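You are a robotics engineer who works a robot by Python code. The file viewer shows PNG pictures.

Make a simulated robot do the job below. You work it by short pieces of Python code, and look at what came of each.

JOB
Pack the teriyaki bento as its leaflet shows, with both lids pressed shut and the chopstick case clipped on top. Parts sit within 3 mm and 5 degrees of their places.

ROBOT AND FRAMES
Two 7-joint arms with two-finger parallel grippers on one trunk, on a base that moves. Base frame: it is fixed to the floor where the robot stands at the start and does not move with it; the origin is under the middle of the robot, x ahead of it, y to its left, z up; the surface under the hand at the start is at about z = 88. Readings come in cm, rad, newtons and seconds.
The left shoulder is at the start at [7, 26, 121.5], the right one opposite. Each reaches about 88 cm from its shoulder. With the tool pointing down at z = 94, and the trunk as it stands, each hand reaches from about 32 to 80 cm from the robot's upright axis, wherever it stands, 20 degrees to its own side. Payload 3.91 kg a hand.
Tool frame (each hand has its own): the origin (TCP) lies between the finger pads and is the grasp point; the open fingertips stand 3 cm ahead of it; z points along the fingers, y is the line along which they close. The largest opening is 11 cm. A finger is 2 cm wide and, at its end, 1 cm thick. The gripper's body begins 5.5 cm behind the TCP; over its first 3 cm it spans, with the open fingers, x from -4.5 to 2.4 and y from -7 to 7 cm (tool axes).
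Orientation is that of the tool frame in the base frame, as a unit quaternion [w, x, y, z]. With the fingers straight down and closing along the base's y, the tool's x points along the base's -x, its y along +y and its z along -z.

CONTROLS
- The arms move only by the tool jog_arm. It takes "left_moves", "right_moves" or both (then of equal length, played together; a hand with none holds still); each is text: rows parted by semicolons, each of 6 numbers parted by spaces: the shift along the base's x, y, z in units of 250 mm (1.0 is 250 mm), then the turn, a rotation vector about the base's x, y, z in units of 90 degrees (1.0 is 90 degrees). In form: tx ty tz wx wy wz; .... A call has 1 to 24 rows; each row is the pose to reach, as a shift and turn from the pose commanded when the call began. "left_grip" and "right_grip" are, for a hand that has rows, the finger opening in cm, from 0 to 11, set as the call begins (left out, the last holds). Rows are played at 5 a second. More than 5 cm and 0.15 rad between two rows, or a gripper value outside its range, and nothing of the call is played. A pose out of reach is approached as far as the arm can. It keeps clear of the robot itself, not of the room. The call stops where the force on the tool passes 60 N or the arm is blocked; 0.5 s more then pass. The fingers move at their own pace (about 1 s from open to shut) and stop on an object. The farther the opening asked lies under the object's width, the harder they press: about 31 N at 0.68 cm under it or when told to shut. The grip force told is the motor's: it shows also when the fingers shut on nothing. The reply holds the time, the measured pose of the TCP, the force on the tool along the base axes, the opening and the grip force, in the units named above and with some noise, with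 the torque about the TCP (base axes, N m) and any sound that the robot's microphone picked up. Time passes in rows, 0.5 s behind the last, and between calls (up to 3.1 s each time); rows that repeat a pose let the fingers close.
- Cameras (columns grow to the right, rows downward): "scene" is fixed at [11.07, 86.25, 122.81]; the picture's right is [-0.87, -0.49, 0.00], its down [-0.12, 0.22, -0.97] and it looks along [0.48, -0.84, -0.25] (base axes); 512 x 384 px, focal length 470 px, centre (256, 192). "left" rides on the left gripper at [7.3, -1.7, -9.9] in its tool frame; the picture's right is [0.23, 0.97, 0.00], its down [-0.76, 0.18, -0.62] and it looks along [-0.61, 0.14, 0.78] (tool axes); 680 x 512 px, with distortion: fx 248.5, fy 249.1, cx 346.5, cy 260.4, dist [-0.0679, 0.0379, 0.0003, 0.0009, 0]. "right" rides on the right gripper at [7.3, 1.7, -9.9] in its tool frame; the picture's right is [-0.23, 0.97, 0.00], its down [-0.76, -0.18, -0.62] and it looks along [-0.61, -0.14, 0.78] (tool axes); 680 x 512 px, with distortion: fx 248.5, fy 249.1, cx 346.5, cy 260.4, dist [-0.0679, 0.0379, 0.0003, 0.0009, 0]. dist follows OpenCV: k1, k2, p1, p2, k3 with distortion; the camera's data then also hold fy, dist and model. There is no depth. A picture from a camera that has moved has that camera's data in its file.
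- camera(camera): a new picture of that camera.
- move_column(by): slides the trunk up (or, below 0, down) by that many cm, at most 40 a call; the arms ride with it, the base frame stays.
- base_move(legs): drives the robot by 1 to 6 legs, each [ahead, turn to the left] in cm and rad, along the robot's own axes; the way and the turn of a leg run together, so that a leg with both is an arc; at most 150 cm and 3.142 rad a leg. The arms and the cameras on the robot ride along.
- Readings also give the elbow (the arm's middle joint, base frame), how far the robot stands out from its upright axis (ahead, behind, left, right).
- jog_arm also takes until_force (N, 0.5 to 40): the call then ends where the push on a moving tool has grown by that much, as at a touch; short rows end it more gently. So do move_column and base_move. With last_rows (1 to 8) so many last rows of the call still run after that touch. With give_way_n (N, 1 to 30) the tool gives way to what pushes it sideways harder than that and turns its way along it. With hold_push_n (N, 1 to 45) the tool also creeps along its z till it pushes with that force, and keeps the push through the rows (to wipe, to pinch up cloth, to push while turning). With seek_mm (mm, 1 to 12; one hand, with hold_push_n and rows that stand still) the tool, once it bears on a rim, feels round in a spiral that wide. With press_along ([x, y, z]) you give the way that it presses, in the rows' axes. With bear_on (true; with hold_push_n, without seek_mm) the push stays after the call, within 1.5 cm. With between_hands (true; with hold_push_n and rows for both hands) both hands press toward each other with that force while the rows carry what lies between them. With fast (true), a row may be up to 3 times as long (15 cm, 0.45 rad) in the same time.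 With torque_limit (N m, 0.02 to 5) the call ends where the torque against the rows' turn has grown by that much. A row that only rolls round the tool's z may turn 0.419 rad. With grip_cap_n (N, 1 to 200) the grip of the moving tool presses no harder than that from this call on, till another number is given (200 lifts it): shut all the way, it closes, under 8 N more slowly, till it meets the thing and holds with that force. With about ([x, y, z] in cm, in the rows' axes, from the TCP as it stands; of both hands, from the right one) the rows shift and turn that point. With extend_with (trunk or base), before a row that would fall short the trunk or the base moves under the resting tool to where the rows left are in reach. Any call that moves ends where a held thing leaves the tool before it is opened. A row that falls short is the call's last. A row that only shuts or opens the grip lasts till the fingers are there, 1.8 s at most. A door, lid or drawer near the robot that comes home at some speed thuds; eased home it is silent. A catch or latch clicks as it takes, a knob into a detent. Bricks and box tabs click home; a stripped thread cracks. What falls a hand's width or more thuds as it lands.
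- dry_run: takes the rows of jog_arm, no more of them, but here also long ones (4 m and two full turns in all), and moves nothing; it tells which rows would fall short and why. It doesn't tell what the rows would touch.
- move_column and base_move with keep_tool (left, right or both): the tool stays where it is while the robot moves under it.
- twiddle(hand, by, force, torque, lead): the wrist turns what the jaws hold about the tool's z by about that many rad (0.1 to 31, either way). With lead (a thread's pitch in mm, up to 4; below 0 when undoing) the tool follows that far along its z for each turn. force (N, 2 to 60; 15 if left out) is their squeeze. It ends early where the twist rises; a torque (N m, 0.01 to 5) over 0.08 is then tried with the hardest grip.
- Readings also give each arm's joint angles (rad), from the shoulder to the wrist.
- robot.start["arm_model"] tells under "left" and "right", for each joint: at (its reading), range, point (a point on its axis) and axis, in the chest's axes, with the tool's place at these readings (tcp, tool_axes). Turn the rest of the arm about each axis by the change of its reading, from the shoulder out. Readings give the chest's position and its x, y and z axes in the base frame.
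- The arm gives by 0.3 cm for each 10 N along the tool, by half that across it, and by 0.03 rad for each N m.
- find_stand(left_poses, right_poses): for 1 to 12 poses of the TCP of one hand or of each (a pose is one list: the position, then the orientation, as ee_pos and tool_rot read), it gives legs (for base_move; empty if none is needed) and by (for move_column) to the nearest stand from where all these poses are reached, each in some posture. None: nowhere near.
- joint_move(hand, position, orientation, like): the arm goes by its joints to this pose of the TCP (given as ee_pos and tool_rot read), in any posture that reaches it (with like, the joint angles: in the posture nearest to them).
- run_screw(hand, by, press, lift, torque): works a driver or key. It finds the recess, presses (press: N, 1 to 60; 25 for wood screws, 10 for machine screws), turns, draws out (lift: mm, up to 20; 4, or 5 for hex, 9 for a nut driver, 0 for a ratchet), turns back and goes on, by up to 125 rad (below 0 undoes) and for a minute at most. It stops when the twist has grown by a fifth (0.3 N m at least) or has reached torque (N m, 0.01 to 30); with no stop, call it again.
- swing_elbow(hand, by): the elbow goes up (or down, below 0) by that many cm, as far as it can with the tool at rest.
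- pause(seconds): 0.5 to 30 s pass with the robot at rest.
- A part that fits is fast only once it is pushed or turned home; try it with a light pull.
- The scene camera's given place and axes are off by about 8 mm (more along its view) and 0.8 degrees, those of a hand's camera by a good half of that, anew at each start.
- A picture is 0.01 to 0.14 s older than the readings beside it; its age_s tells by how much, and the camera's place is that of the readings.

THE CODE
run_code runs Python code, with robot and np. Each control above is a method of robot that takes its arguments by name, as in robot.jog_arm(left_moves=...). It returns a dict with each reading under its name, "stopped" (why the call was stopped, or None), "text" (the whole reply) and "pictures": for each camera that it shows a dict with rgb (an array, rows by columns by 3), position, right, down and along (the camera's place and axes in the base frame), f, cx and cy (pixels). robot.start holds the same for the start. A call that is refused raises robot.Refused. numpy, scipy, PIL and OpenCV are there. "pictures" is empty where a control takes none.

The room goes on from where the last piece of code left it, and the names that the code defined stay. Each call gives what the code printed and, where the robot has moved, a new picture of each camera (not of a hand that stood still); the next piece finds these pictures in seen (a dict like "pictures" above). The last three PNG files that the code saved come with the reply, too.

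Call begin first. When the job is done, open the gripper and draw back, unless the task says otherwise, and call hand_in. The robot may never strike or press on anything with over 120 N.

Request:
begin()

```text
The code runs in /workdir/runs/start0.
t: 0.0
left_ee_pos: [47.51, 41.78, 119.07]
left_tool_rot: [0.0, 0.0, 1.0, 0.0]
left_contact_force: [-0.6, -0.1, 1.4]
left_torque: [0.02, 0.0, -0.03]
left_grip_width: 11.02
left_grasp_force: 0.1
left_joint angles: [-0.433, 2.512, 0.435, 1.787, -1.133, 0.75, 2.384]
left_elbow: [22.84, 47.24, 148.95]
right_ee_pos: [45.55, -3.25, 117.0]
right_tool_rot: [0.001, 0.0, 1.0, 0.001]
right_contact_force: [0.4, 0.7, -0.2]
right_torque: [-0.04, 0.03, 0.03]
right_grip_width: 11.0
right_grasp_force: 0.0
right_joint angles: [2.337, 0.079, -1.901, 1.759, -1.154, 0.7, -3.011]
right_elbow: [35.04, -25.92, 147.18]
trunk travel left (down, up): [-72.5, 21.5]
robot x, y, heading: [0.05, -0.0, -0.004]
stands out: [53.0, 28.4, 55.5, 32.9]
chest position: [-0.07, 0.1, 121.56]
chest axes: [[1.0, 0.0, -0.0002], [0.0, 1.0, -0.0002], [0.0002, 0.0002, 1.0]]
at 0 s; pictures: scene, right, left
```

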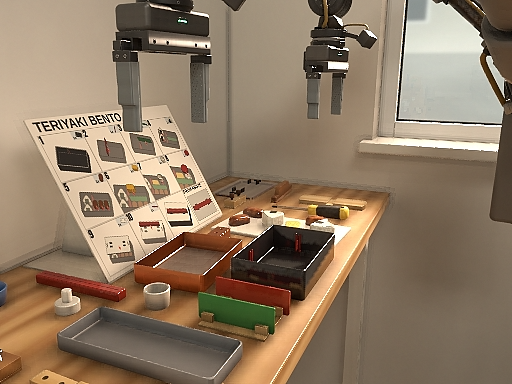

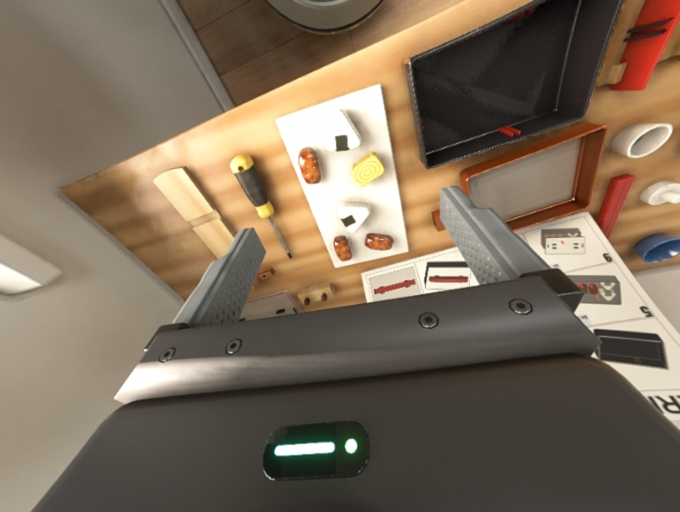

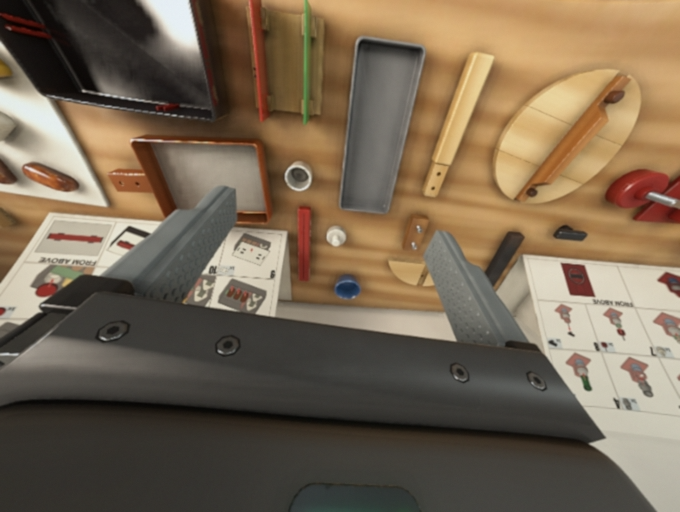

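```python
import cv2, json
from PIL import Image
print(robot.start.keys())
for k,v in robot.start['pictures'].items():
    print(k,{a:(b if a!='rgb' else b.shape) for a,b in v.items()})
print(robot.start['arm_model'])
def save(img,name,box=None,s=1):
    if box is not None:
        x0,y0,x1,y1=box; img=img[y0:y1,x0:x1]
    if s!=1: img=cv2.resize(img,None,fx=s,fy=s,interpolation=cv2.INTER_CUBIC)
    Image.fromarray(img).save(name)
P=robot.start['pictures']
save(P['scene']['rgb'],'a.png',(10,90,240,290),5)
save(P['scene']['rgb'],'b.png',(0,170,400,384),3)
```

```text
dict_keys(['stopped', 'text', 't', 'left_ee_pos', 'left_tool_rot', 'left_contact_force', 'left_torque', 'left_grip_width', 'left_grasp_force', 'left_joint angles', 'left_elbow', 'right_ee_pos', 'right_tool_rot', 'right_contact_force', 'right_torque', 'right_grip_width', 'right_grasp_force', 'right_joint angles', 'right_elbow', 'trunk travel left (down, up)', 'robot x, y, heading', 'stands out', 'chest position', 'chest axes', 'pictures', 'arm_model'])
scene {'position': array([ 11.07,  86.25, 122.81]), 'right': array([-0.8703, -0.4926,  0.    ]), 'down': array([-0.1218,  0.2152, -0.969 ]), 'along': array([ 0.4773, -0.8433, -0.2472]), 'f': 469.7, 'cx': 256.0, 'cy': 192.0, 'age_s': 0.061, 'rgb': (384, 512, 3)}
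right {'position': array([ 38.35,  -1.46, 126.7 ]), 'right': array([0.2261, 0.9741, 0.0012]), 'down': array([ 0.7616, -0.1776,  0.6232]), 'along': array([ 0.6073, -0.1401, -0.782 ]), 'f': 248.5, 'cx': 346.5, 'cy': 260.4, 'fy': 249.1, 'dist': array([-0.0679,  0.0379,  0.0003,  0.0009,  0.    ]), 'model': 'radial', 'age_s': 0.032, 'rgb': (512, 680, 3)}
left {'position': array([ 40.33,  40.08, 128.87]), 'right': array([-0.2272,  0.9738, -0.0021]), 'down': array([0.7608, 0.1788, 0.6239]), 'along': array([ 0.608 ,  0.1401, -0.7815]), 'f': 248.5, 'cx': 346.5, 'cy': 260.4, 'fy': 249.1, 'dist': array([-0.0679,  0.0379,  0.0003,  0.0009,  0.    ]), 'model': 'radial', 'age_s': 0.044, 'rgb': (512, 680, 3)}
{'left': {'at': [-0.43354, 2.5117, 0.43459, 1.78792, -1.13254, 0.75102, 2.38447], 'range': [[-1.15192, 2.96706], [-0.40143, 2.56563], [-2.56563, 2.56563], [0.03491, 2.51327], [-1.46608, 1.46608], [-2.00713, 2.00713], [-3.00197, 3.00197]], 'point': [[6.98, 18.76, 0.01], [6.98, 25.99, 0.01], [10.83, 32.68, 8.34], [22.7, 47.23, 27.28], [43.66, 38.13, 22.2], [47.51, 41.77, 16.54], [47.51, 41.77, 11.04]], 'axis': [[0.0, -1.0, -0.0002], [0.9075, 0.0001, -0.42], [-0.3393, -0.589, -0.7334], [0.1577, 0.7331, -0.6616], [-0.5311, -0.5019, -0.6827], [-0.6869, 0.7268, 0.0], [-0.0003, -0.0003, 1.0]], 'slides': [False, False, False, False, False, False, False], 'tcp': [47.52, 41.77, -2.46], 'tool_axes': [[-1.0, -0.0001, -0.0003], [-0.0001, 1.0, 0.0003], [0.0003, 0.0003, -1.0]]}, 'right': {'at': [2.337, 0.07802, -1.90119, 1.75947, -1.15436, 0.70058, -3.00999], 'range': [[-1.15192, 2.96706], [-0.40143, 2.56563], [-2.56563, 2.56563], [0.03491, 2.51327], [-1.46608, 1.46608], [-2.00713, 2.00713], [-3.00197, 3.00197]], 'point': [[6.98, -18.8, 0.01], [6.98, -26.04, 0.0], [15.13, -26.92, 7.85], [35.02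, -26.07, 25.6], [40.58, -3.92, 20.43], [45.54, -3.26, 14.51], [45.54, -3.26, 9.01]], 'axis': [[0.0, -1.0, -0.0002], [0.6935, 0.0001, -0.7204], [0.7182, -0.0781, 0.6914], [-0.6378, 0.3234, 0.6991], [0.7577, 0.1002, 0.6449], [-0.1314, 0.9913, 0.0003], [0.0002, 0.0003, -1.0]], 'slides': [False, False, False, False, False, False, False], 'tcp': [45.55, -3.26, -4.49], 'tool_axes': [[-1.0, -0.0001, -0.0002], [-0.0001, 1.0, 0.0003], [0.0002, 0.0003, -1.0]]}}
at 0 s; pictures: a.png, b.png
```

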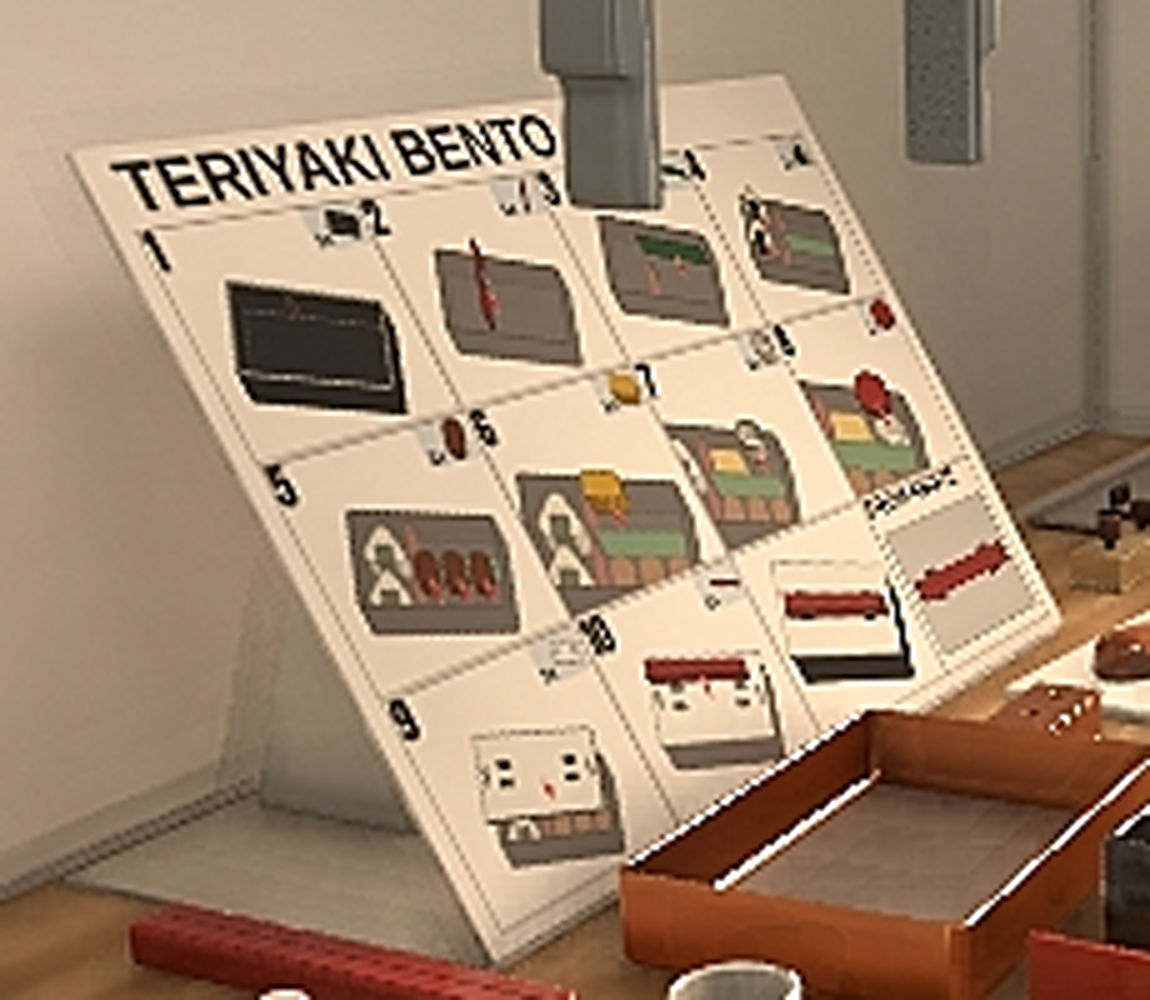

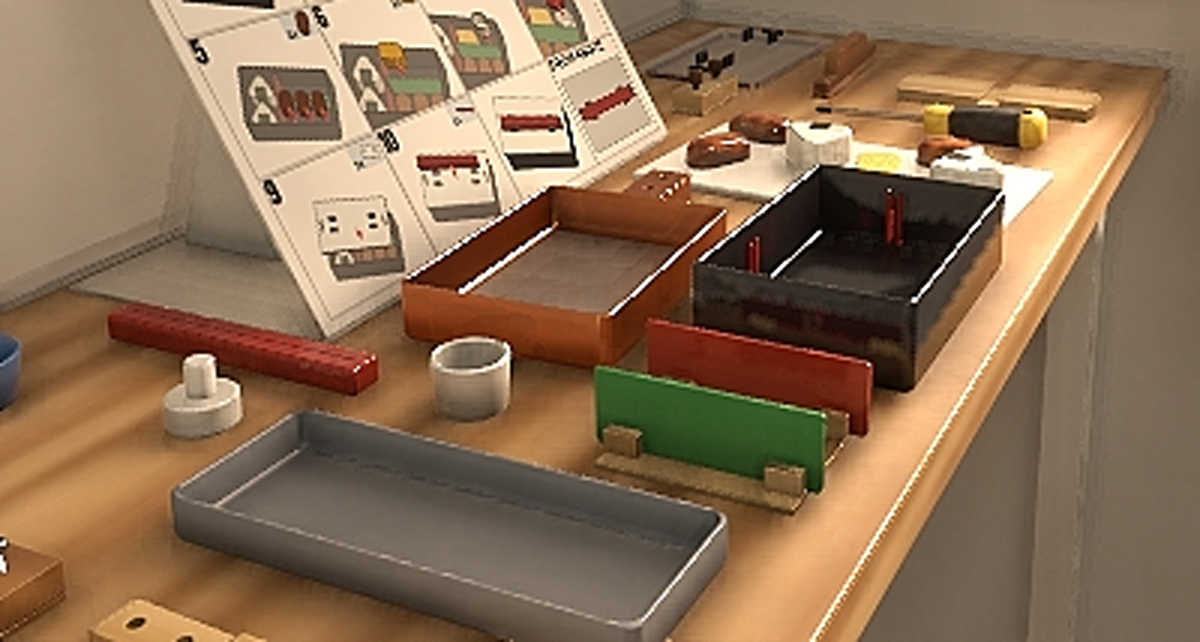

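```python
from scipy.spatial.transform import Rotation as Rot, Slerp
def ray(p,uv):
    uv=np.array(uv,float).reshape(-1,1,2)
    K=np.array([[p['f'],0,p['cx']],[0,p.get('fy',p['f']),p['cy']],[0,0,1]])
    d=np.array(p.get('dist',np.zeros(5)),float)
    n=cv2.undistortPointsIter(uv,K,d,None,None,(cv2.TERM_CRITERIA_COUNT|cv2.TERM_CRITERIA_EPS,50,1e-9)).reshape(-1,2)
    v=n[:,:1]*p['right']+n[:,1:]*p['down']+p['along']
    return v/np.linalg.norm(v,axis=1,keepdims=True)
def onz(p,uv,z):
    v=ray(p,uv); t=(z-p['position'][2])/v[:,2]
    return np.squeeze(p['position']+v*t[:,None])
def proj(p,X):
    X=np.array(X,float); sh=X.shape[:-1]; X=X.reshape(-1,3)-p['position']
    z=X@p['along']; x=X@p['right']/z; y=X@p['down']/z
    k1,k2,p1,p2,k3=p.get('dist',np.zeros(5)); r2=x*x+y*y; c=1+k1*r2+k2*r2**2+k3*r2**3
    xd=x*c+2*p1*x*y+p2*(r2+2*x*x); yd=y*c+p1*(r2+2*y*y)+2*p2*x*y
    u=p['f']*xd+p['cx']; v=p.get('fy',p['f'])*yd+p['cy']
    u[z<=0]=-1e4
    return np.stack([u,v],-1).reshape(*sh,2)
def tri(obs):
    A=np.zeros((3,3));b=np.zeros(3);L=[]
    for p,uv in obs:
        v=ray(p,uv)[0];M=np.eye(3)-np.outer(v,v);A+=M;b+=M@p['position'];L.append((M,p['position']))
    X=np.linalg.solve(A,b)
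    return X,[round(float(np.linalg.norm(M@(X-o))),2) for M,o in L]
def ortho(p,xr,yr,z,s=20,name=None,grid=5):
    # top view: up=+x, left=+y
    xs=np.arange(xr[1],xr[0],-1/s); ys=np.arange(yr[1],yr[0],-1/s)
    X=np.stack(list(np.meshgrid(xs,ys,indexing='ij'))+[np.full((len(xs),len(ys)),z)],-1)
    uv=proj(p,X).astype(np.float32)
    im=cv2.remap(p['rgb'],uv[...,0],uv[...,1],cv2.INTER_CUBIC)
    if grid:
        ov=im.copy()
        for x in np.arange(np.ceil(xr[0]/grid)*grid,xr[1],grid):
            r=int(round((xr[1]-x)*s)); cv2.line(ov,(0,r),(im.shape[1],r),(0,255,255),1); cv2.putText(im,'%g'%x,(2,r-2),0,0.45,(0,255,255),1);cv2.putText(ov,'%g'%x,(2,r-2),0,0.45,(0,255,255),1)
        for y in np.arange(np.ceil(yr[0]/grid)*grid,yr[1],grid):
            c=int(round((yr[1]-y)*s)); cv2.line(ov,(c,0),(c,im.shape[0]),(0,255,255),1); cv2.putText(im,'%g'%y,(c+2,12),0,0.45,(0,255,255),1);cv2.putText(ov,'%g'%y,(c+2,12),0,0.45,(0,255,255),1)
        im=cv2.addWeighted(im,0.7,ov,0.3,0)
    if name: Image.fromarray(im).save(name)
    return im
np.set_printoptions(precision=3,suppress=True,linewidth=150)
ortho(P['left'],(25,85),(0,75),88,14,'a.png')
ortho(P['right'],(25,85),(-40,40),88,14,'b.png')
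print(tri([(P['scene'],(108,282)),(P['left'],(287,230))]))
print(tri([(P['scene'],(222,215)),(P['left'],(49,213)),(P['right'],(361,273))]))
print(tri([(P['scene'],(24,121))]+[(P['right'],(679,400))]))
```

```text
(array([67.877, 34.945, 88.445]), [0.71, 0.71])
(array([72.344, -6.326, 89.033]), [0.72, 0.97, 0.71])
(array([ 85.034,  35.202, 113.027]), [1.75, 1.75])
at 0 s; pictures: a.png, b.png
```

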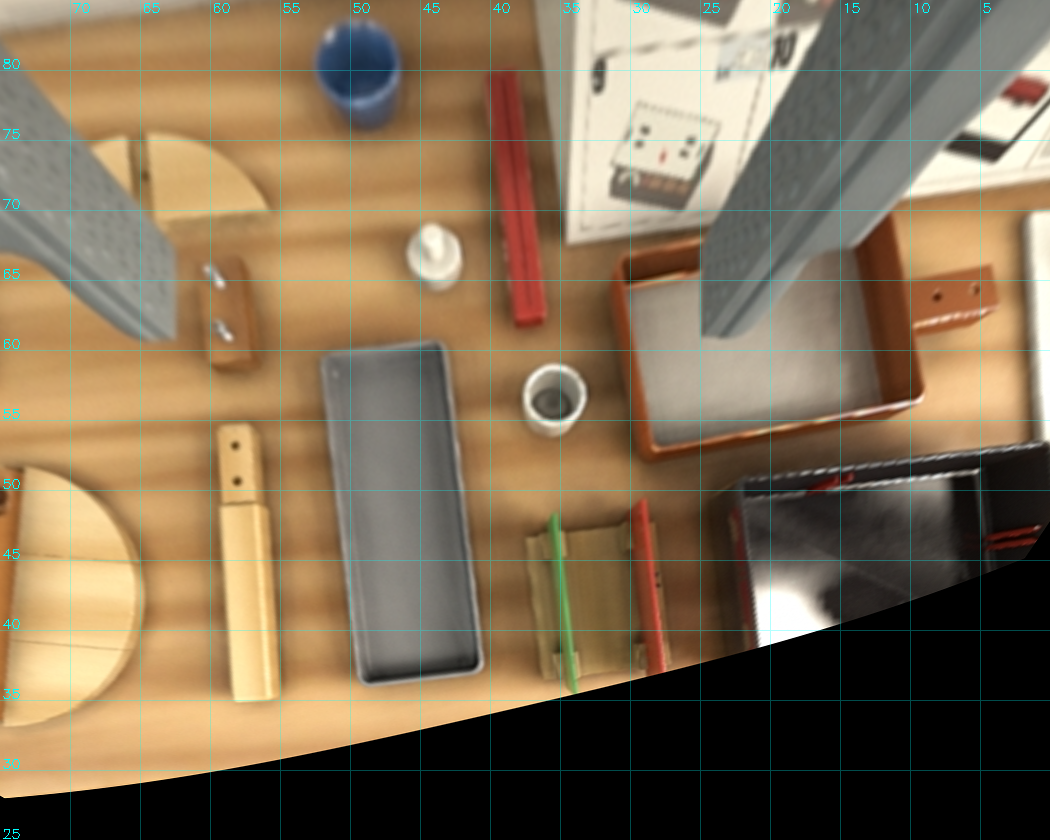

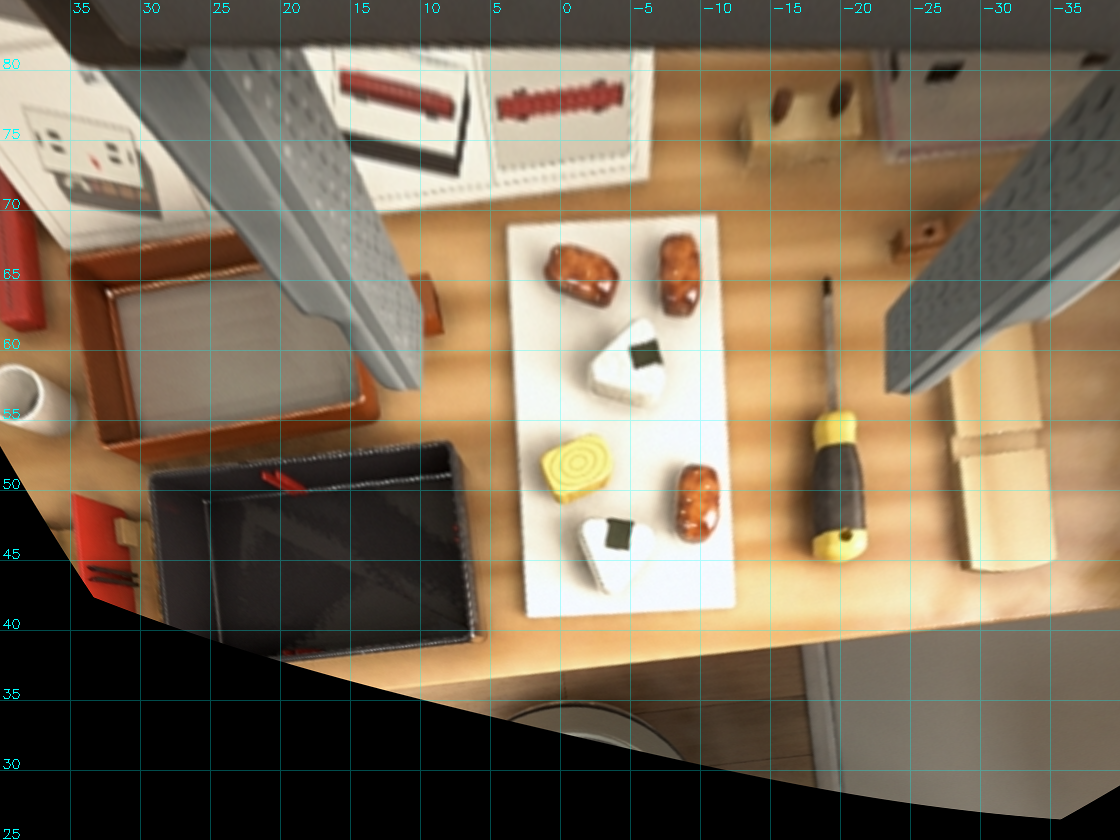

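```python
S={'r':robot.start}
def q2R(q): return Rot.from_quat([q[1],q[2],q[3],q[0]])
def R2q(R):
    q=R.as_quat(); return [float(q[3]),float(q[0]),float(q[1]),float(q[2])]
def pose(h): r=S['r']; return np.array(r[h+'_ee_pos'],float), q2R(r[h+'_tool_rot'])
DOWN=q2R([0,0,1,0])
def ori(yaw=0,pitch=0,roll=0):
    # yaw about z (deg); pitch>0 tilts the fingers toward the (yawed) +x; roll about the yawed x
    return Rot.from_euler('z',yaw,degrees=True)*Rot.from_euler('y',-pitch,degrees=True)*Rot.from_euler('x',roll,degrees=True)*DOWN
def st(r,h=None):
    S['r']=r
    for a in ([h] if h else ['left','right']):
        p,R=pose(a); e=(R*DOWN.inv()).as_euler('ZYX',degrees=True)
        print(a,'p',np.round(p,2),'ypr',np.round([e[0],-e[1],e[2]],1),'F',r[a+'_contact_force'],'T',r[a+'_torque'],'w',r[a+'_grip_width'],'g',r[a+'_grasp_force'],'| stop:',r['stopped'])
    known=('t:','left_','right_','trunk travel','robot x','stands out','chest ')
    for l in r['text'].split('\n'):
        if l.strip() and not l.startswith(known): print('  >>',l)
    return r
def rows_to(p0,R0,wps,step=4.0,astep=0.13):
    rows=[];pp,RR=p0,R0
    for p,R in wps:
        p=np.array(p,float); R=RR if R is None else R
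        rv=(R*RR.inv()).as_rotvec()
        n=max(1,int(np.ceil(np.linalg.norm(p-pp)/step)),int(np.ceil(np.linalg.norm(rv)/astep)))
        for i in range(1,n+1):
            pi=pp+(p-pp)*i/n; Ri=Rot.from_rotvec(rv*i/n)*RR
            rows.append(np.r_[(pi-p0)/25,(Ri*R0.inv()).as_rotvec()/(np.pi/2)])
        pp,RR=p,R
    return rows
def txt(rows): return '; '.join(' '.join('%.5f'%v for v in r) for r in rows)
def dry(h,wps):
    p0,R0=pose(h); r=robot.dry_run(**{h+'_moves':txt(rows_to(p0,R0,wps,step=8,astep=0.3))}); print(r['text'])
def go(h,p,R=None,grip=None,step=4.0,astep=0.13,hold=0,quiet=False,**kw):
    while True:
        p0,R0=pose(h); rows=rows_to(p0,R0,[(p,R)],step,astep)
        more=len(rows)+hold>24
        rows=rows[:20] if more else rows+[rows[-1]]*hold
        a={h+'_moves':txt(rows)}
        if grip is not None: a[h+'_grip']=grip
        r=robot.jog_arm(**a,**kw); S['r']=r
        if not more or r['stopped']: break
    if not quiet or r['stopped']: st(r,h)
    return r
def rel(h,d,**kw):
    rows=rows_to(np.zeros(3),Rot.identity(),[(d,None)],kw.pop('step',4.0)); rows+= [rows[-1]]*kw.pop('hold',0)
    a={h+'_moves':txt(rows)}; g=kw.pop('grip',None)
    if g is not None: a[h+'_grip']=g
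    return st(robot.jog_arm(**a,**kw),h)
def cam(c):
    r=robot.camera(camera=c)
    if 'left_ee_pos' in r: S['r']=r
    return r['pictures'][c]
dry('right',[([60,8,110],ori(6,40))])
dry('left',[([58,25,110],ori(6,40))])
```

```text
every row is in reach
left hand would fall short: row 3 (row 3: joint 1, 5, 7 at its end (1 is at the shoulder); short by 3.2 cm and 0.105 rad; the last pose is in reach with the trunk moved by -15.0 cm; with extend_with the robot looks for a place from which the rows are in reach)
at 0 s; pictures: scene
```

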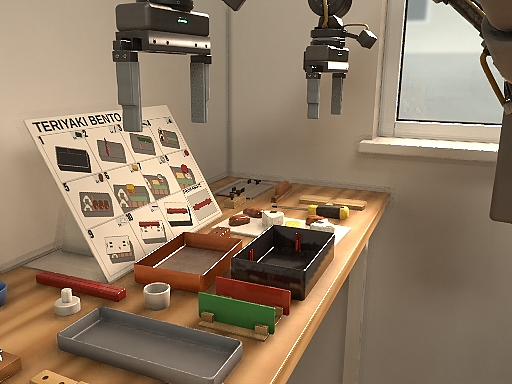

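```python
go('right',[60,10,110],ori(6,45))
p=cam('right'); L=[p]
save(p['rgb'][::-1,::-1].copy(),'a.png',None,2)
```

```text
right p [ 59.94  10.03 109.87] ypr [ 5.9 44.9 -0.2] F [-0.7, 0.1, 0.1] T [-0.01, 0.0, -0.01] w 11.0 g 0.1 | stop: None
  >> right joints allow a turn about the tool's z of: [6.109, 0.0]
at 2 s; pictures: scene, right, a.png
```

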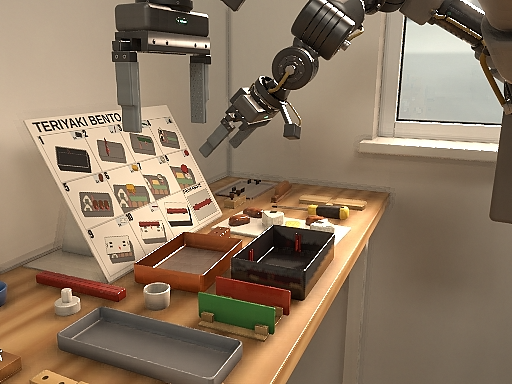

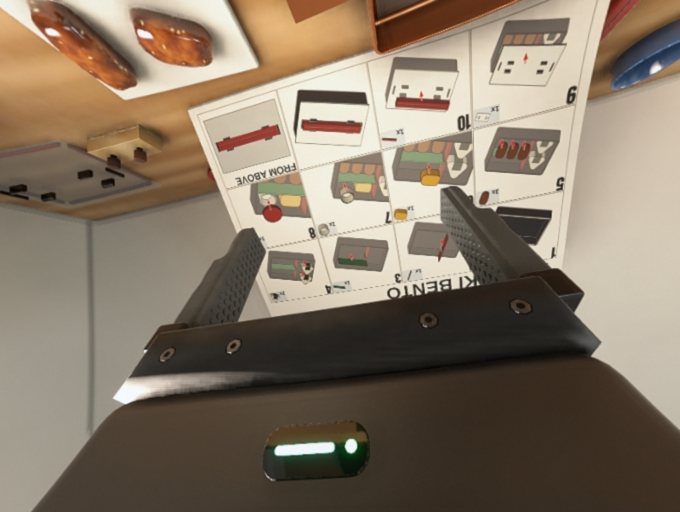

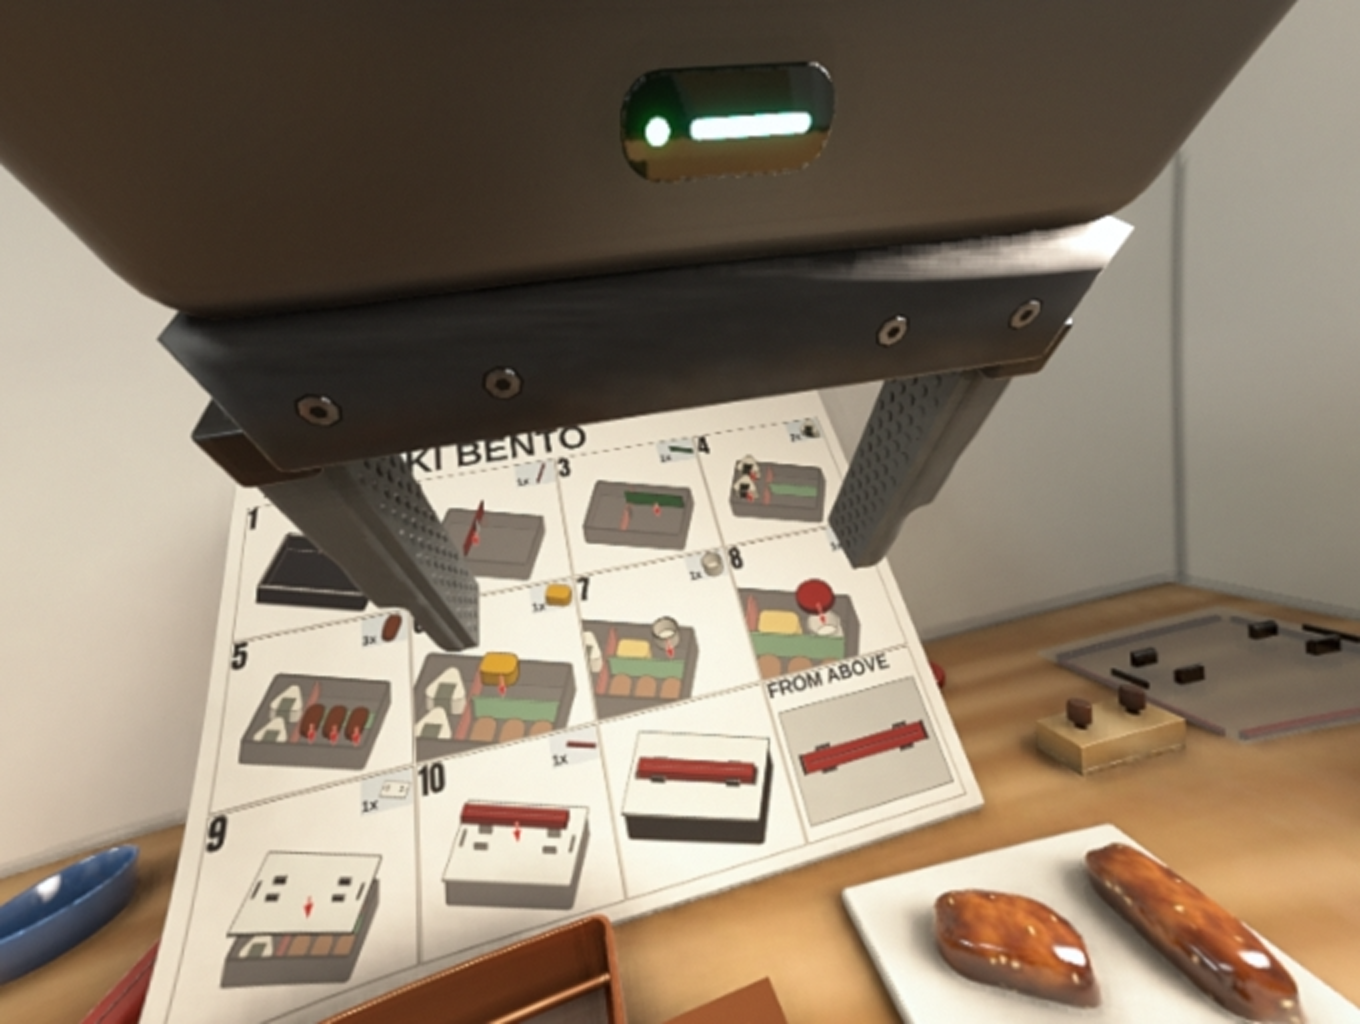

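```python
p=L[0]
def fl(u,v): return (679.5-u/2,511.5-v/2)
BR=tri([(p,fl(983,804)),(P['right'],(361,273)),(P['scene'],(222,215))]);print(BR)
TR=tri([(p,fl(817,393)),(P['scene'],(166,105))]);print(TR)
print(onz(p,fl(940,675),88.5))
go('right',[66,8,112],ori(6,45))
p=cam('right'); L.append(p)
save(p['rgb'][::-1,::-1][180:].copy(),'a.png',None,2)
```

```text
(array([72.429, -6.03 , 88.35 ]), [0.28, 0.34, 0.59])
(array([ 88.639,  -5.299, 114.193]), [0.76, 0.76])
[ 85.418 -11.791  88.5  ]
right p [ 64.71   8.43 111.81] ypr [ 6.  44.9 -0.1] F [0.1, -0.2, -0.3] T [-0.03, -0.04, 0.02] w 11.0 g 0.1 | stop: None
  >> right hand out of reach, approached as far as the arm can: row 2 (row 2: the arm would meet the robot's body; short by 1.3 cm and 0.0 rad)
  >> right joints allow a turn about the tool's z of: [6.283, 0.0]
at 3 s; pictures: scene, right, a.png
```

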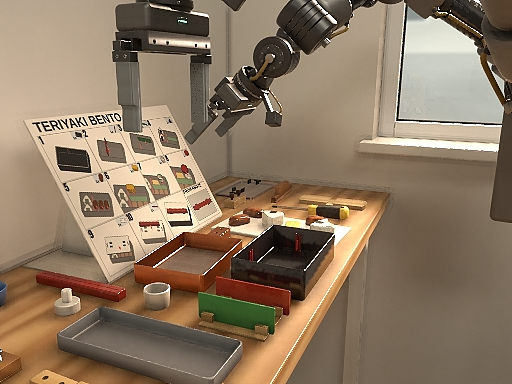

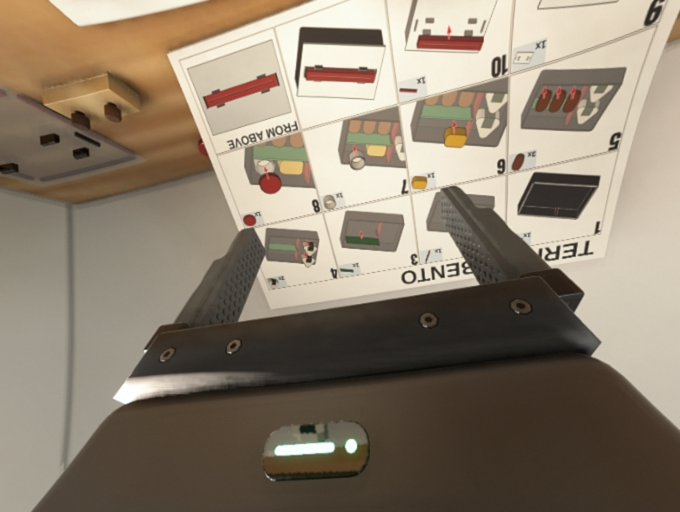

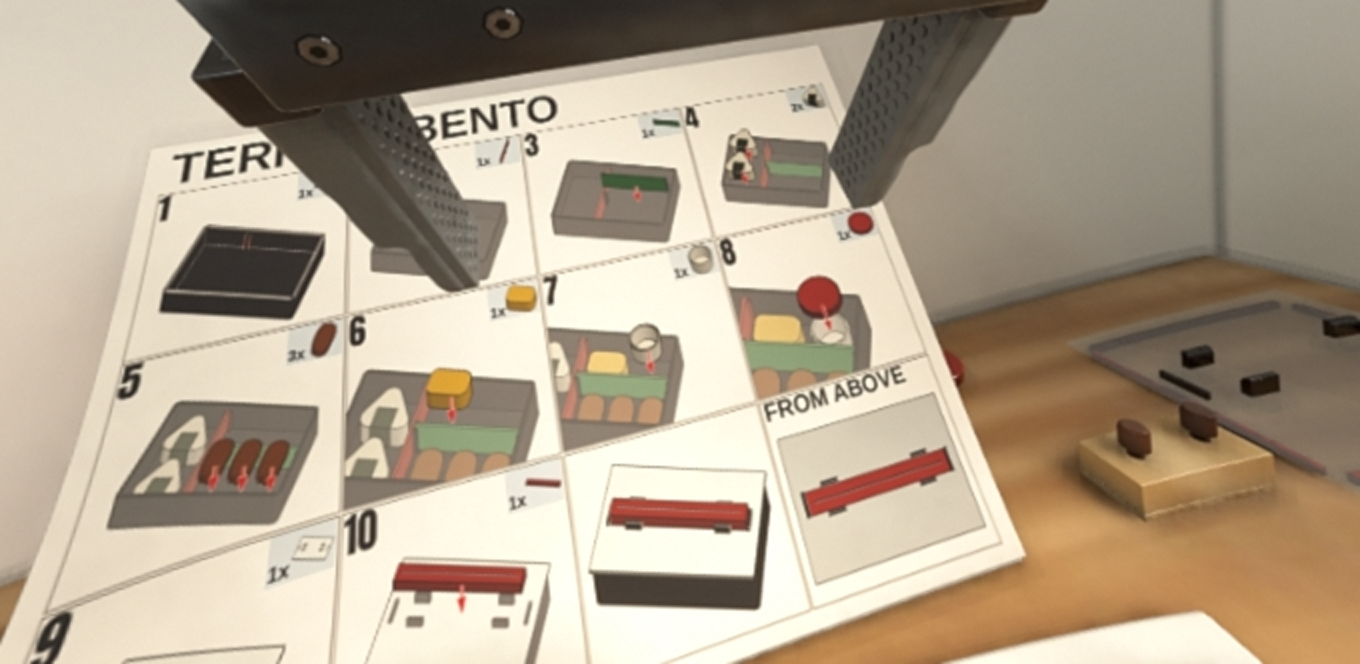

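```python
LB=np.array([67.9,34.9,88.4]); ex=np.array([72.4,-6.0,88.4])-LB; ex/=np.linalg.norm(ex)
ey=np.array([16.2,0.7,25.8]); ey-=ex*(ey@ex); ey/=np.linalg.norm(ey); en=np.cross(ex,ey); print(ex,ey,en)
def leaf(p,ur=(-1,43),vr=(-1,31),s=30):
    us=np.arange(ur[0],ur[1],1/s); vs=np.arange(vr[1],vr[0],-1/s)
    V,U=np.meshgrid(vs,us,indexing='ij')
    uv=proj(p,LB+U[...,None]*ex+V[...,None]*ey).astype(np.float32)
    return cv2.remap(p['rgb'],uv[...,0],uv[...,1],cv2.INTER_CUBIC)
save(leaf(L[1]),'a.png')
def viewpose(h,u,v,pitch=35,yaw=6,d=17.5):
    T=LB+u*ex+v*ey; R=ori(yaw,pitch)
    c=np.array([7.3,1.7 if h=='right' else -1.7,-9.9]); dr=np.array([-0.45,-0.10 if h=='right' else 0.10,0.89]); dr/=np.linalg.norm(dr)
    p=T-R.apply(c+d*dr)
    tips=[(p+R.apply([x,y,3])-LB)@en for x in(-1,1) for y in (-6.5,6.5)]
    body=[(p+R.apply([x,y,-5.5])-LB)@en for x in(-4.5,2.4) for y in (-7,7)]
    return p,R,min(tips),min(body)
for h,u,v in [('right',36,22),('right',36,14),('right',26,22),('right',26,14),('left',16,22),('left',6,22),('left',16,14),('left',6,14)]:
    p,R,a,b=viewpose(h,u,v); print(h,u,v,p,round(a,1),round(b,1))
    print(robot.find_stand(**{h+'_poses':[list(p)+R2q(R)]})['text'])
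```

```text
[ 0.109 -0.994  0.   ] [0.528 0.058 0.847] [-0.842 -0.093  0.531]
right 36 22 [ 79.78    0.054 111.338] 2.2 8.7
legs: [[15.0, 0.0]]
by: 0.0
right 36 14 [ 75.555  -0.411 104.561] 2.2 8.7
legs: [[0.0, 0.785], [10.61, 0.0], [0.0, -0.785]]
by: 0.0
right 26 22 [ 78.686   9.994 111.338] 2.2 8.7
legs: [[0.0, 0.464], [16.77, 0.0], [0.0, -0.464]]
by: 0.0
right 26 14 [ 74.461   9.529 104.561] 2.2 8.7
legs: [[15.0, 0.0]]
by: 0.0
left 16 22 [ 77.602  19.843 111.338] 2.2 8.7
legs: [[7.5, 0.0]]
by: 0.0
left 6 22 [ 76.509  29.783 111.338] 2.2 8.7
legs: [[7.5, 0.0]]
by: 0.0
left 16 14 [ 73.377  19.378 104.561] 2.2 8.7
legs: []
by: 0.0
left 6 14 [ 72.284  29.318 104.561] 2.2 8.7
legs: []
by: 0.0
at 3 s; pictures: scene, a.png
```

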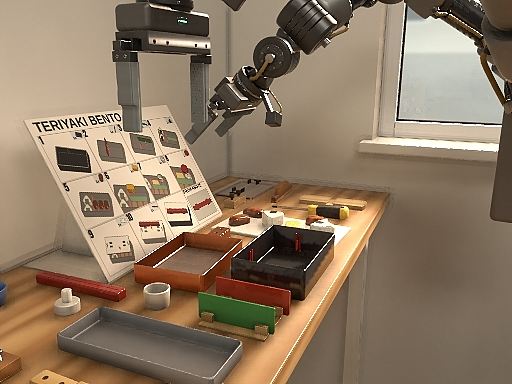

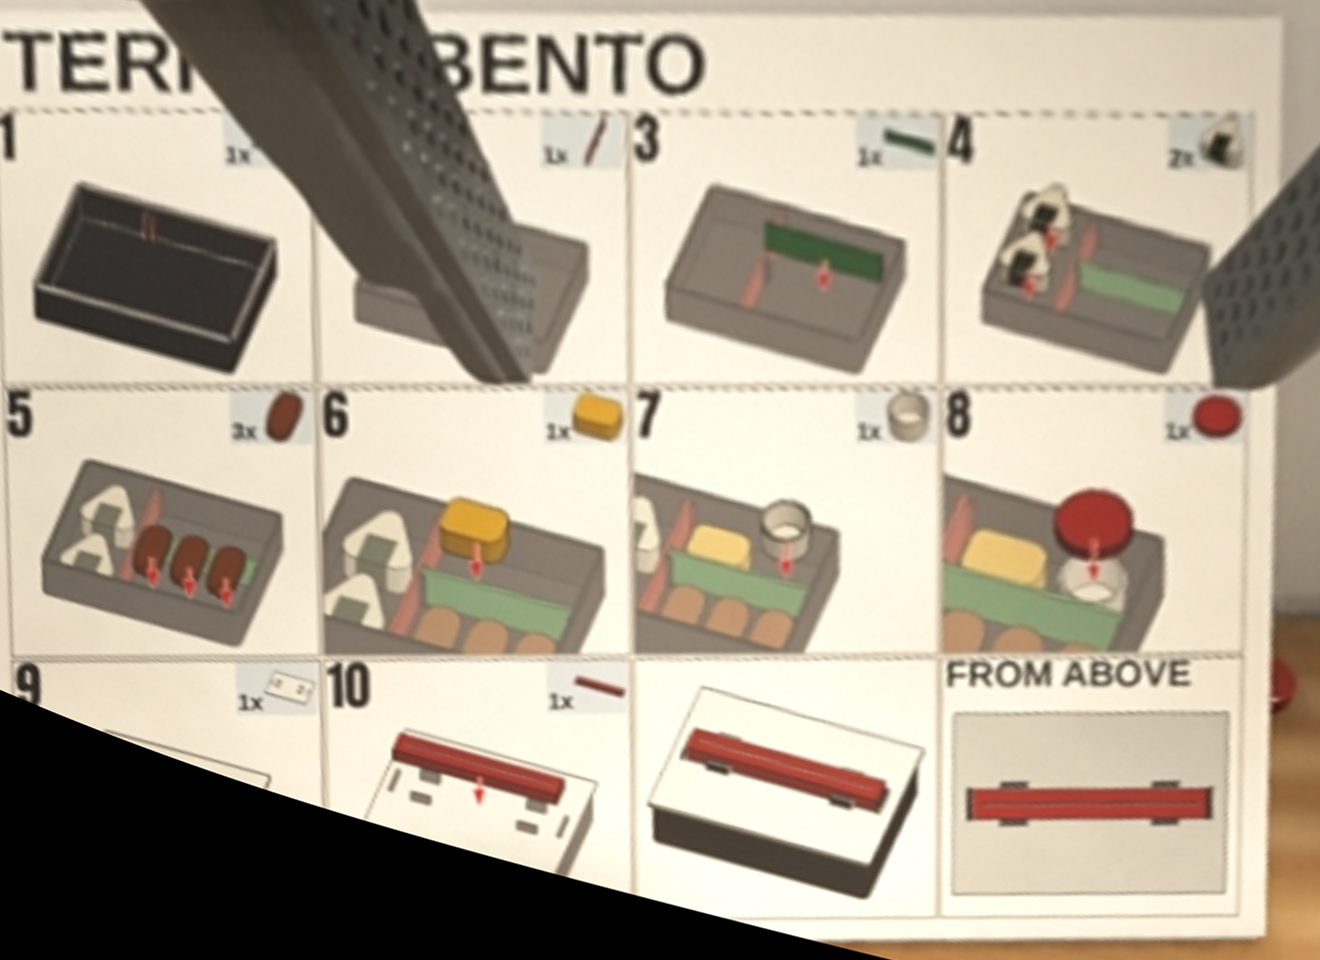

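```python
AM=robot.start['arm_model']
def fk(h,q,full=False):
    m=AM[h]; R=np.eye(3); t=np.zeros(3); pts=[]
    for i in range(7):
        a=np.array(m['axis'][i]); a/=np.linalg.norm(a); p=np.array(m['point'][i])
        pts.append(R@p+t)
        Ri=Rot.from_rotvec(a*(q[i]-m['at'][i])).as_matrix()
        t=R@(p-Ri@p)+t; R=R@Ri
    tcp=R@np.array(m['tcp'])+t; Rt=R@np.array(m['tool_axes']).T
    r=S['r']; C=np.array(r['chest axes']).T; c=np.array(r['chest position'])
    if full: return C@tcp+c, C@Rt, np.array(pts)@C.T+c
    return C@tcp+c, C@Rt
from scipy.optimize import least_squares
def iks(h,p,R,n=25,seed=0,q0=None):
    rg=np.array(AM[h]['range']); mid=rg.mean(1); half=(rg[:,1]-rg[:,0])/2; rng=np.random.default_rng(seed); out=[]
    Rm=R.as_matrix()
    def f(q):
        a,B=fk(h,q); return np.r_[(a-p),Rot.from_matrix(B@Rm.T).as_rotvec()*30,0.15*((q-mid)/half)**3]
    for i in range(n):
        x0=mid+half*rng.uniform(-.8,.8,7) if (q0 is None or i) else np.clip(q0,rg[:,0]+1e-3,rg[:,1]-1e-3)
        s=least_squares(f,x0,bounds=(rg[:,0],rg[:,1]),max_nfev=60)
        e=np.linalg.norm(s.fun[:6])
        if e<0.3 and all(np.abs(s.x-o).max()>0.3 for o in out): out.append(s.x)
    for q in out: print(np.round(q,2),'margin',np.round(np.min(half-abs(q-mid)),2),'elbow',np.round(fk(h,q,True)[2][3],0))
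    return out
print(fk('right',S['r']['right_joint angles']),S['r']['right_joint angles'],S['r']['right_elbow'],S['r']['chest position'])
print('view');iks('right',np.array([74,2,105.]),ori(6,35),12)
print('box');iks('right',np.array([45,15,93.]),ori(6,0),12)
print('box90');iks('right',np.array([45,15,93.]),ori(96,0),12)
print('box-90');iks('right',np.array([45,15,93.]),ori(-84,0),12)
```

```text
(array([ 64.718,   8.252, 111.881]), array([[-0.704, -0.102,  0.703],
       [-0.073,  0.995,  0.072],
       [-0.706, -0.   , -0.708]])) [2.243, -0.33, -2.304, 1.403, -0.796, -0.01, -3.011] [35.86, -11.69, 141.93] [0.03, -0.03, 121.63]
view
[ 1.25 -0.21 -0.43  0.84 -1.05 -1.4   1.43] margin 0.19 elbow [ 43. -17. 113.]
[ 1.52 -0.15 -1.06  0.69 -1.27 -0.79  2.  ] margin 0.2 elbow [ 44. -18. 121.]
[ 1.4  -0.17 -0.73  0.72 -1.24 -1.09  1.78] margin 0.23 elbow [ 44. -18. 118.]
box
box90
box-90
at 3 s; pictures: none, as the robot has not moved
```

```python
go('right',[52,-12,118],ori(6,20))
for h,p in [('right',[55,-5,93.]),('left',[45,15,93.]),('left',[55,-5,93.])]:
    for yw in (6,96,-84):
        print(h,p,yw); iks(h,np.array(p),ori(yw,0),8)
```

```text
right p [ 52.55 -11.09 117.76] ypr [ 5.5 21.4  0.4] F [0.2, 0.8, 0.6] T [0.0, 0.04, 0.0] w 11.0 g 0.0 | stop: None
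  >> right hand out of reach, approached as far as the arm can: row 7 (row 7: joint 3, 7 at its end (1 is at the shoulder); short by 1.3 cm and 0.017 rad)
  >> right joints allow a turn about the tool's z of: [6.109, 0.0]
right [55, -5, 93.0] 6
[ 1.75  0.05 -1.98  1.44 -1.2   0.23  2.86] margin 0.14 elbow [ 45. -25. 127.]
right [55, -5, 93.0] 96
[ 1.8   0.03 -2.07  1.46 -1.1   0.28  1.33] margin 0.37 elbow [ 44. -24. 129.]
right [55, -5, 93.0] -84
[ 1.81  0.03 -2.09  1.46 -1.09  0.29 -1.8 ] margin 0.38 elbow [ 44. -24. 129.]
left [45, 15, 93.0] 6
[ 1.89  0.32 -2.13  2.05 -1.04  0.07 -2.94] margin 0.06 elbow [ 43.  35. 131.]
left [45, 15, 93.0] 96
[ 1.86  0.33 -2.08  2.05 -1.08  0.06 -1.38] margin 0.38 elbow [ 43.  36. 130.]
left [45, 15, 93.0] -84
[ 1.85  0.33 -2.08  2.05 -1.09  0.06  1.76] margin 0.38 elbow [ 43.  36. 130.]
left [55, -5, 93.0] 6
[ 1.68 -0.21 -1.89  1.1  -1.31  0.25  3.  ] margin 0.0 elbow [ 43.  15. 125.]
[ 1.87 -0.28 -2.29  1.24 -0.87  0.51 -3.  ] margin 0.0 elbow [ 42.  13. 130.]
left [55, -5, 93.0] 96
[ 1.77 -0.24 -2.08  1.17 -1.12  0.39 -1.59] margin 0.17 elbow [ 43.  15. 127.]
left [55, -5, 93.0] -84
[ 1.77 -0.23 -2.07  1.17 -1.13  0.38  1.54] margin 0.17 elbow [ 43.  15. 127.]
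at 5 s; pictures: scene, right
```

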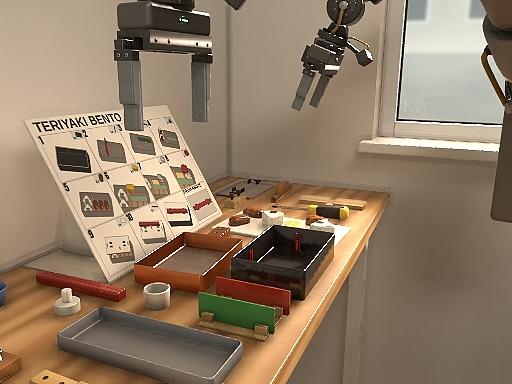

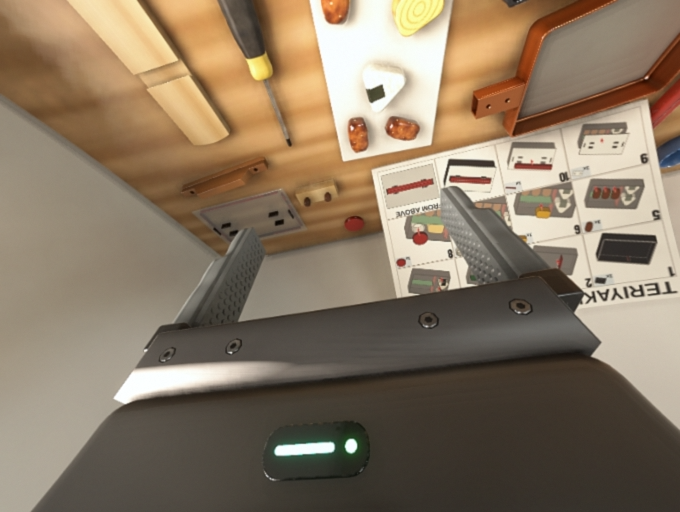

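```python
for h,u,v in [('right',36,22),('right',36,14),('right',26,22),('right',26,14),('right',16,14),('left',16,22),('left',6,22),('left',16,14),('left',6,14)]:
    p,R,a,b=viewpose(h,u,v,-85,186,18.5); print(h,u,v,p,round(a,1),round(b,1))
    iks(h,p,R,5)
```

```text
right 36 22 [ 77.091  -0.421 108.609] 3.1 9.1
[ 1.51  0.16 -1.85  1.36  0.1  -1.1  -1.4 ] margin 0.56 elbow [ 45. -29. 118.]
[ 1.32  0.17 -1.59  1.35  0.35 -1.05 -1.89] margin 0.57 elbow [ 44. -29. 112.]
[ 0.74 -0.31 -0.41  1.33  0.49 -0.61  2.95] margin 0.05 elbow [ 33. -13.  97.]
right 36 14 [ 72.866  -0.886 101.832] 3.1 9.1
[ 1.06  0.16 -1.51  1.41  0.77 -0.97 -2.36] margin 0.56 elbow [ 40. -29. 103.]
[ 0.55 -0.27 -0.48  1.44  0.51 -0.53  2.95] margin 0.06 elbow [ 28. -14.  92.]
right 26 22 [ 75.997   9.519 108.609] 3.1 9.1
[ 1.38 -0.08 -1.68  1.13  0.24 -1.1  -1.69] margin 0.33 elbow [ 44. -20. 114.]
[ 1.25 -0.1  -1.52  1.1   0.46 -1.04 -2.06] margin 0.3 elbow [ 43. -19. 110.]
right 26 14 [ 71.772   9.054 101.832] 3.1 9.1
[ 1.27 -0.06 -1.84  1.21  0.57 -1.17 -1.86] margin 0.34 elbow [ 43. -21. 110.]
[ 1.11 -0.09 -1.61  1.17  0.78 -1.02 -2.29] margin 0.31 elbow [ 40. -19. 105.]
[ 0.64 -0.4  -0.66  1.2   0.7  -0.44  3.  ] margin 0.0 elbow [29. -9. 96.]
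right 16 14 [ 70.679  18.994 101.832] 3.1 9.1
[ 1.27 -0.34 -1.84  0.87  0.34 -1.13 -1.65] margin 0.06 elbow [ 40. -10. 110.]
left 16 22 [ 74.873  19.749 108.609] 3.1 9.1
[ 0.98  0.44 -1.15  1.64  0.68 -1.04 -2.54] margin 0.46 elbow [ 37.  40. 103.]
[ 0.62 -0.16 -0.17  1.66  0.46 -0.75  2.81] margin 0.19 elbow [31. 19. 93.]
[ 1.21  0.53 -1.49  1.65  0.6  -1.13 -2.16] margin 0.84 elbow [ 39.  43. 110.]
left 6 22 [ 73.779  29.689 108.609] 3.1 9.1
[ 0.73  0.53 -0.67  1.74  0.34 -0.91 -2.57] margin 0.43 elbow [31. 43. 98.]
[ 0.6  -0.18  0.23  1.75  0.05 -0.82  2.83] margin 0.17 elbow [31. 20. 92.]
[ 1.1   0.76 -1.3   1.74  0.4  -0.99 -2.08] margin 0.78 elbow [ 34.  50. 109.]
left 16 14 [ 70.648  19.284 101.832] 3.1 9.1
[ 0.98  0.48 -1.46  1.68  1.03 -1.03 -2.58] margin 0.43 elbow [ 36.  41. 102.]
[ 0.43 -0.13 -0.22  1.74  0.46 -0.65  2.86] margin 0.14 elbow [25. 20. 89.]
left 6 14 [ 69.555  29.224 101.832] 3.1 9.1
[ 0.57  0.54 -0.73  1.81  0.56 -0.82 -2.69] margin 0.31 elbow [27. 44. 95.]
[ 0.4  -0.15  0.18  1.83  0.01 -0.72  2.93] margin 0.08 elbow [24. 21. 88.]
[ 0.96  0.75 -1.42  1.79  0.78 -0.95 -2.32] margin 0.68 elbow [ 32.  50. 105.]
at 5 s; pictures: none, as the robot has not moved
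```

```python
go('right',[52,-14,116],ori(-84,0))
go('right',[54,-12,116],ori(-174,0))
go('right',[64,-5,114],ori(-174,-85))
print(S['r']['right_joint angles'],S['r']['right_elbow'])
p,R,a,b=viewpose('right',36,22,-85,186,20)
go('right',p,R)
print(S['r']['right_joint angles'],S['r']['right_elbow'])
L.append(cam('right'))
save(leaf(L[-1],(19,43),(8,30),50),'a.png')
```

```text
right p [ 52.22 -13.75 115.84] ypr [-83.8   0.1  -0.1] F [0.4, 0.5, -0.2] T [-0.01, 0.02, -0.02] w 11.0 g 0.0 | stop: None
  >> right joints allow a turn about the tool's z of: [4.887, -1.222]
right p [ 53.97 -12.08 115.9 ] ypr [-174.3    0.1   -0. ] F [0.1, 0.4, -0.6] T [0.0, -0.05, 0.03] w 11.0 g 0.0 | stop: None
  >> right joints allow a turn about the tool's z of: [3.316, -2.793]
right p [ 63.98  -4.85 113.99] ypr [-170.5  -85.     3.6] F [-0.6, -0.5, 0.0] T [0.02, -0.02, 0.01] w 11.0 g 0.0 | stop: None
  >> right joints allow a turn about the tool's z of: [2.443, -3.84]
[2.066, -0.105, -2.269, 1.913, -1.419, -1.145, 0.668] [40.69, -19.41, 137.39]
right p [ 76.02  -0.76 109.32] ypr [-174.2  -85.    -0.1] F [-0.5, -0.4, 0.1] T [0.01, 0.01, 0.03] w 11.0 g 0.0 | stop: None
  >> right joints allow a turn about the tool's z of: [5.76, -2.967]
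[1.892, -0.091, -2.388, 1.395, -0.508, -1.019, -0.239] [43.47, -20.58, 131.41]
at 15 s; pictures: scene, right, a.png
```

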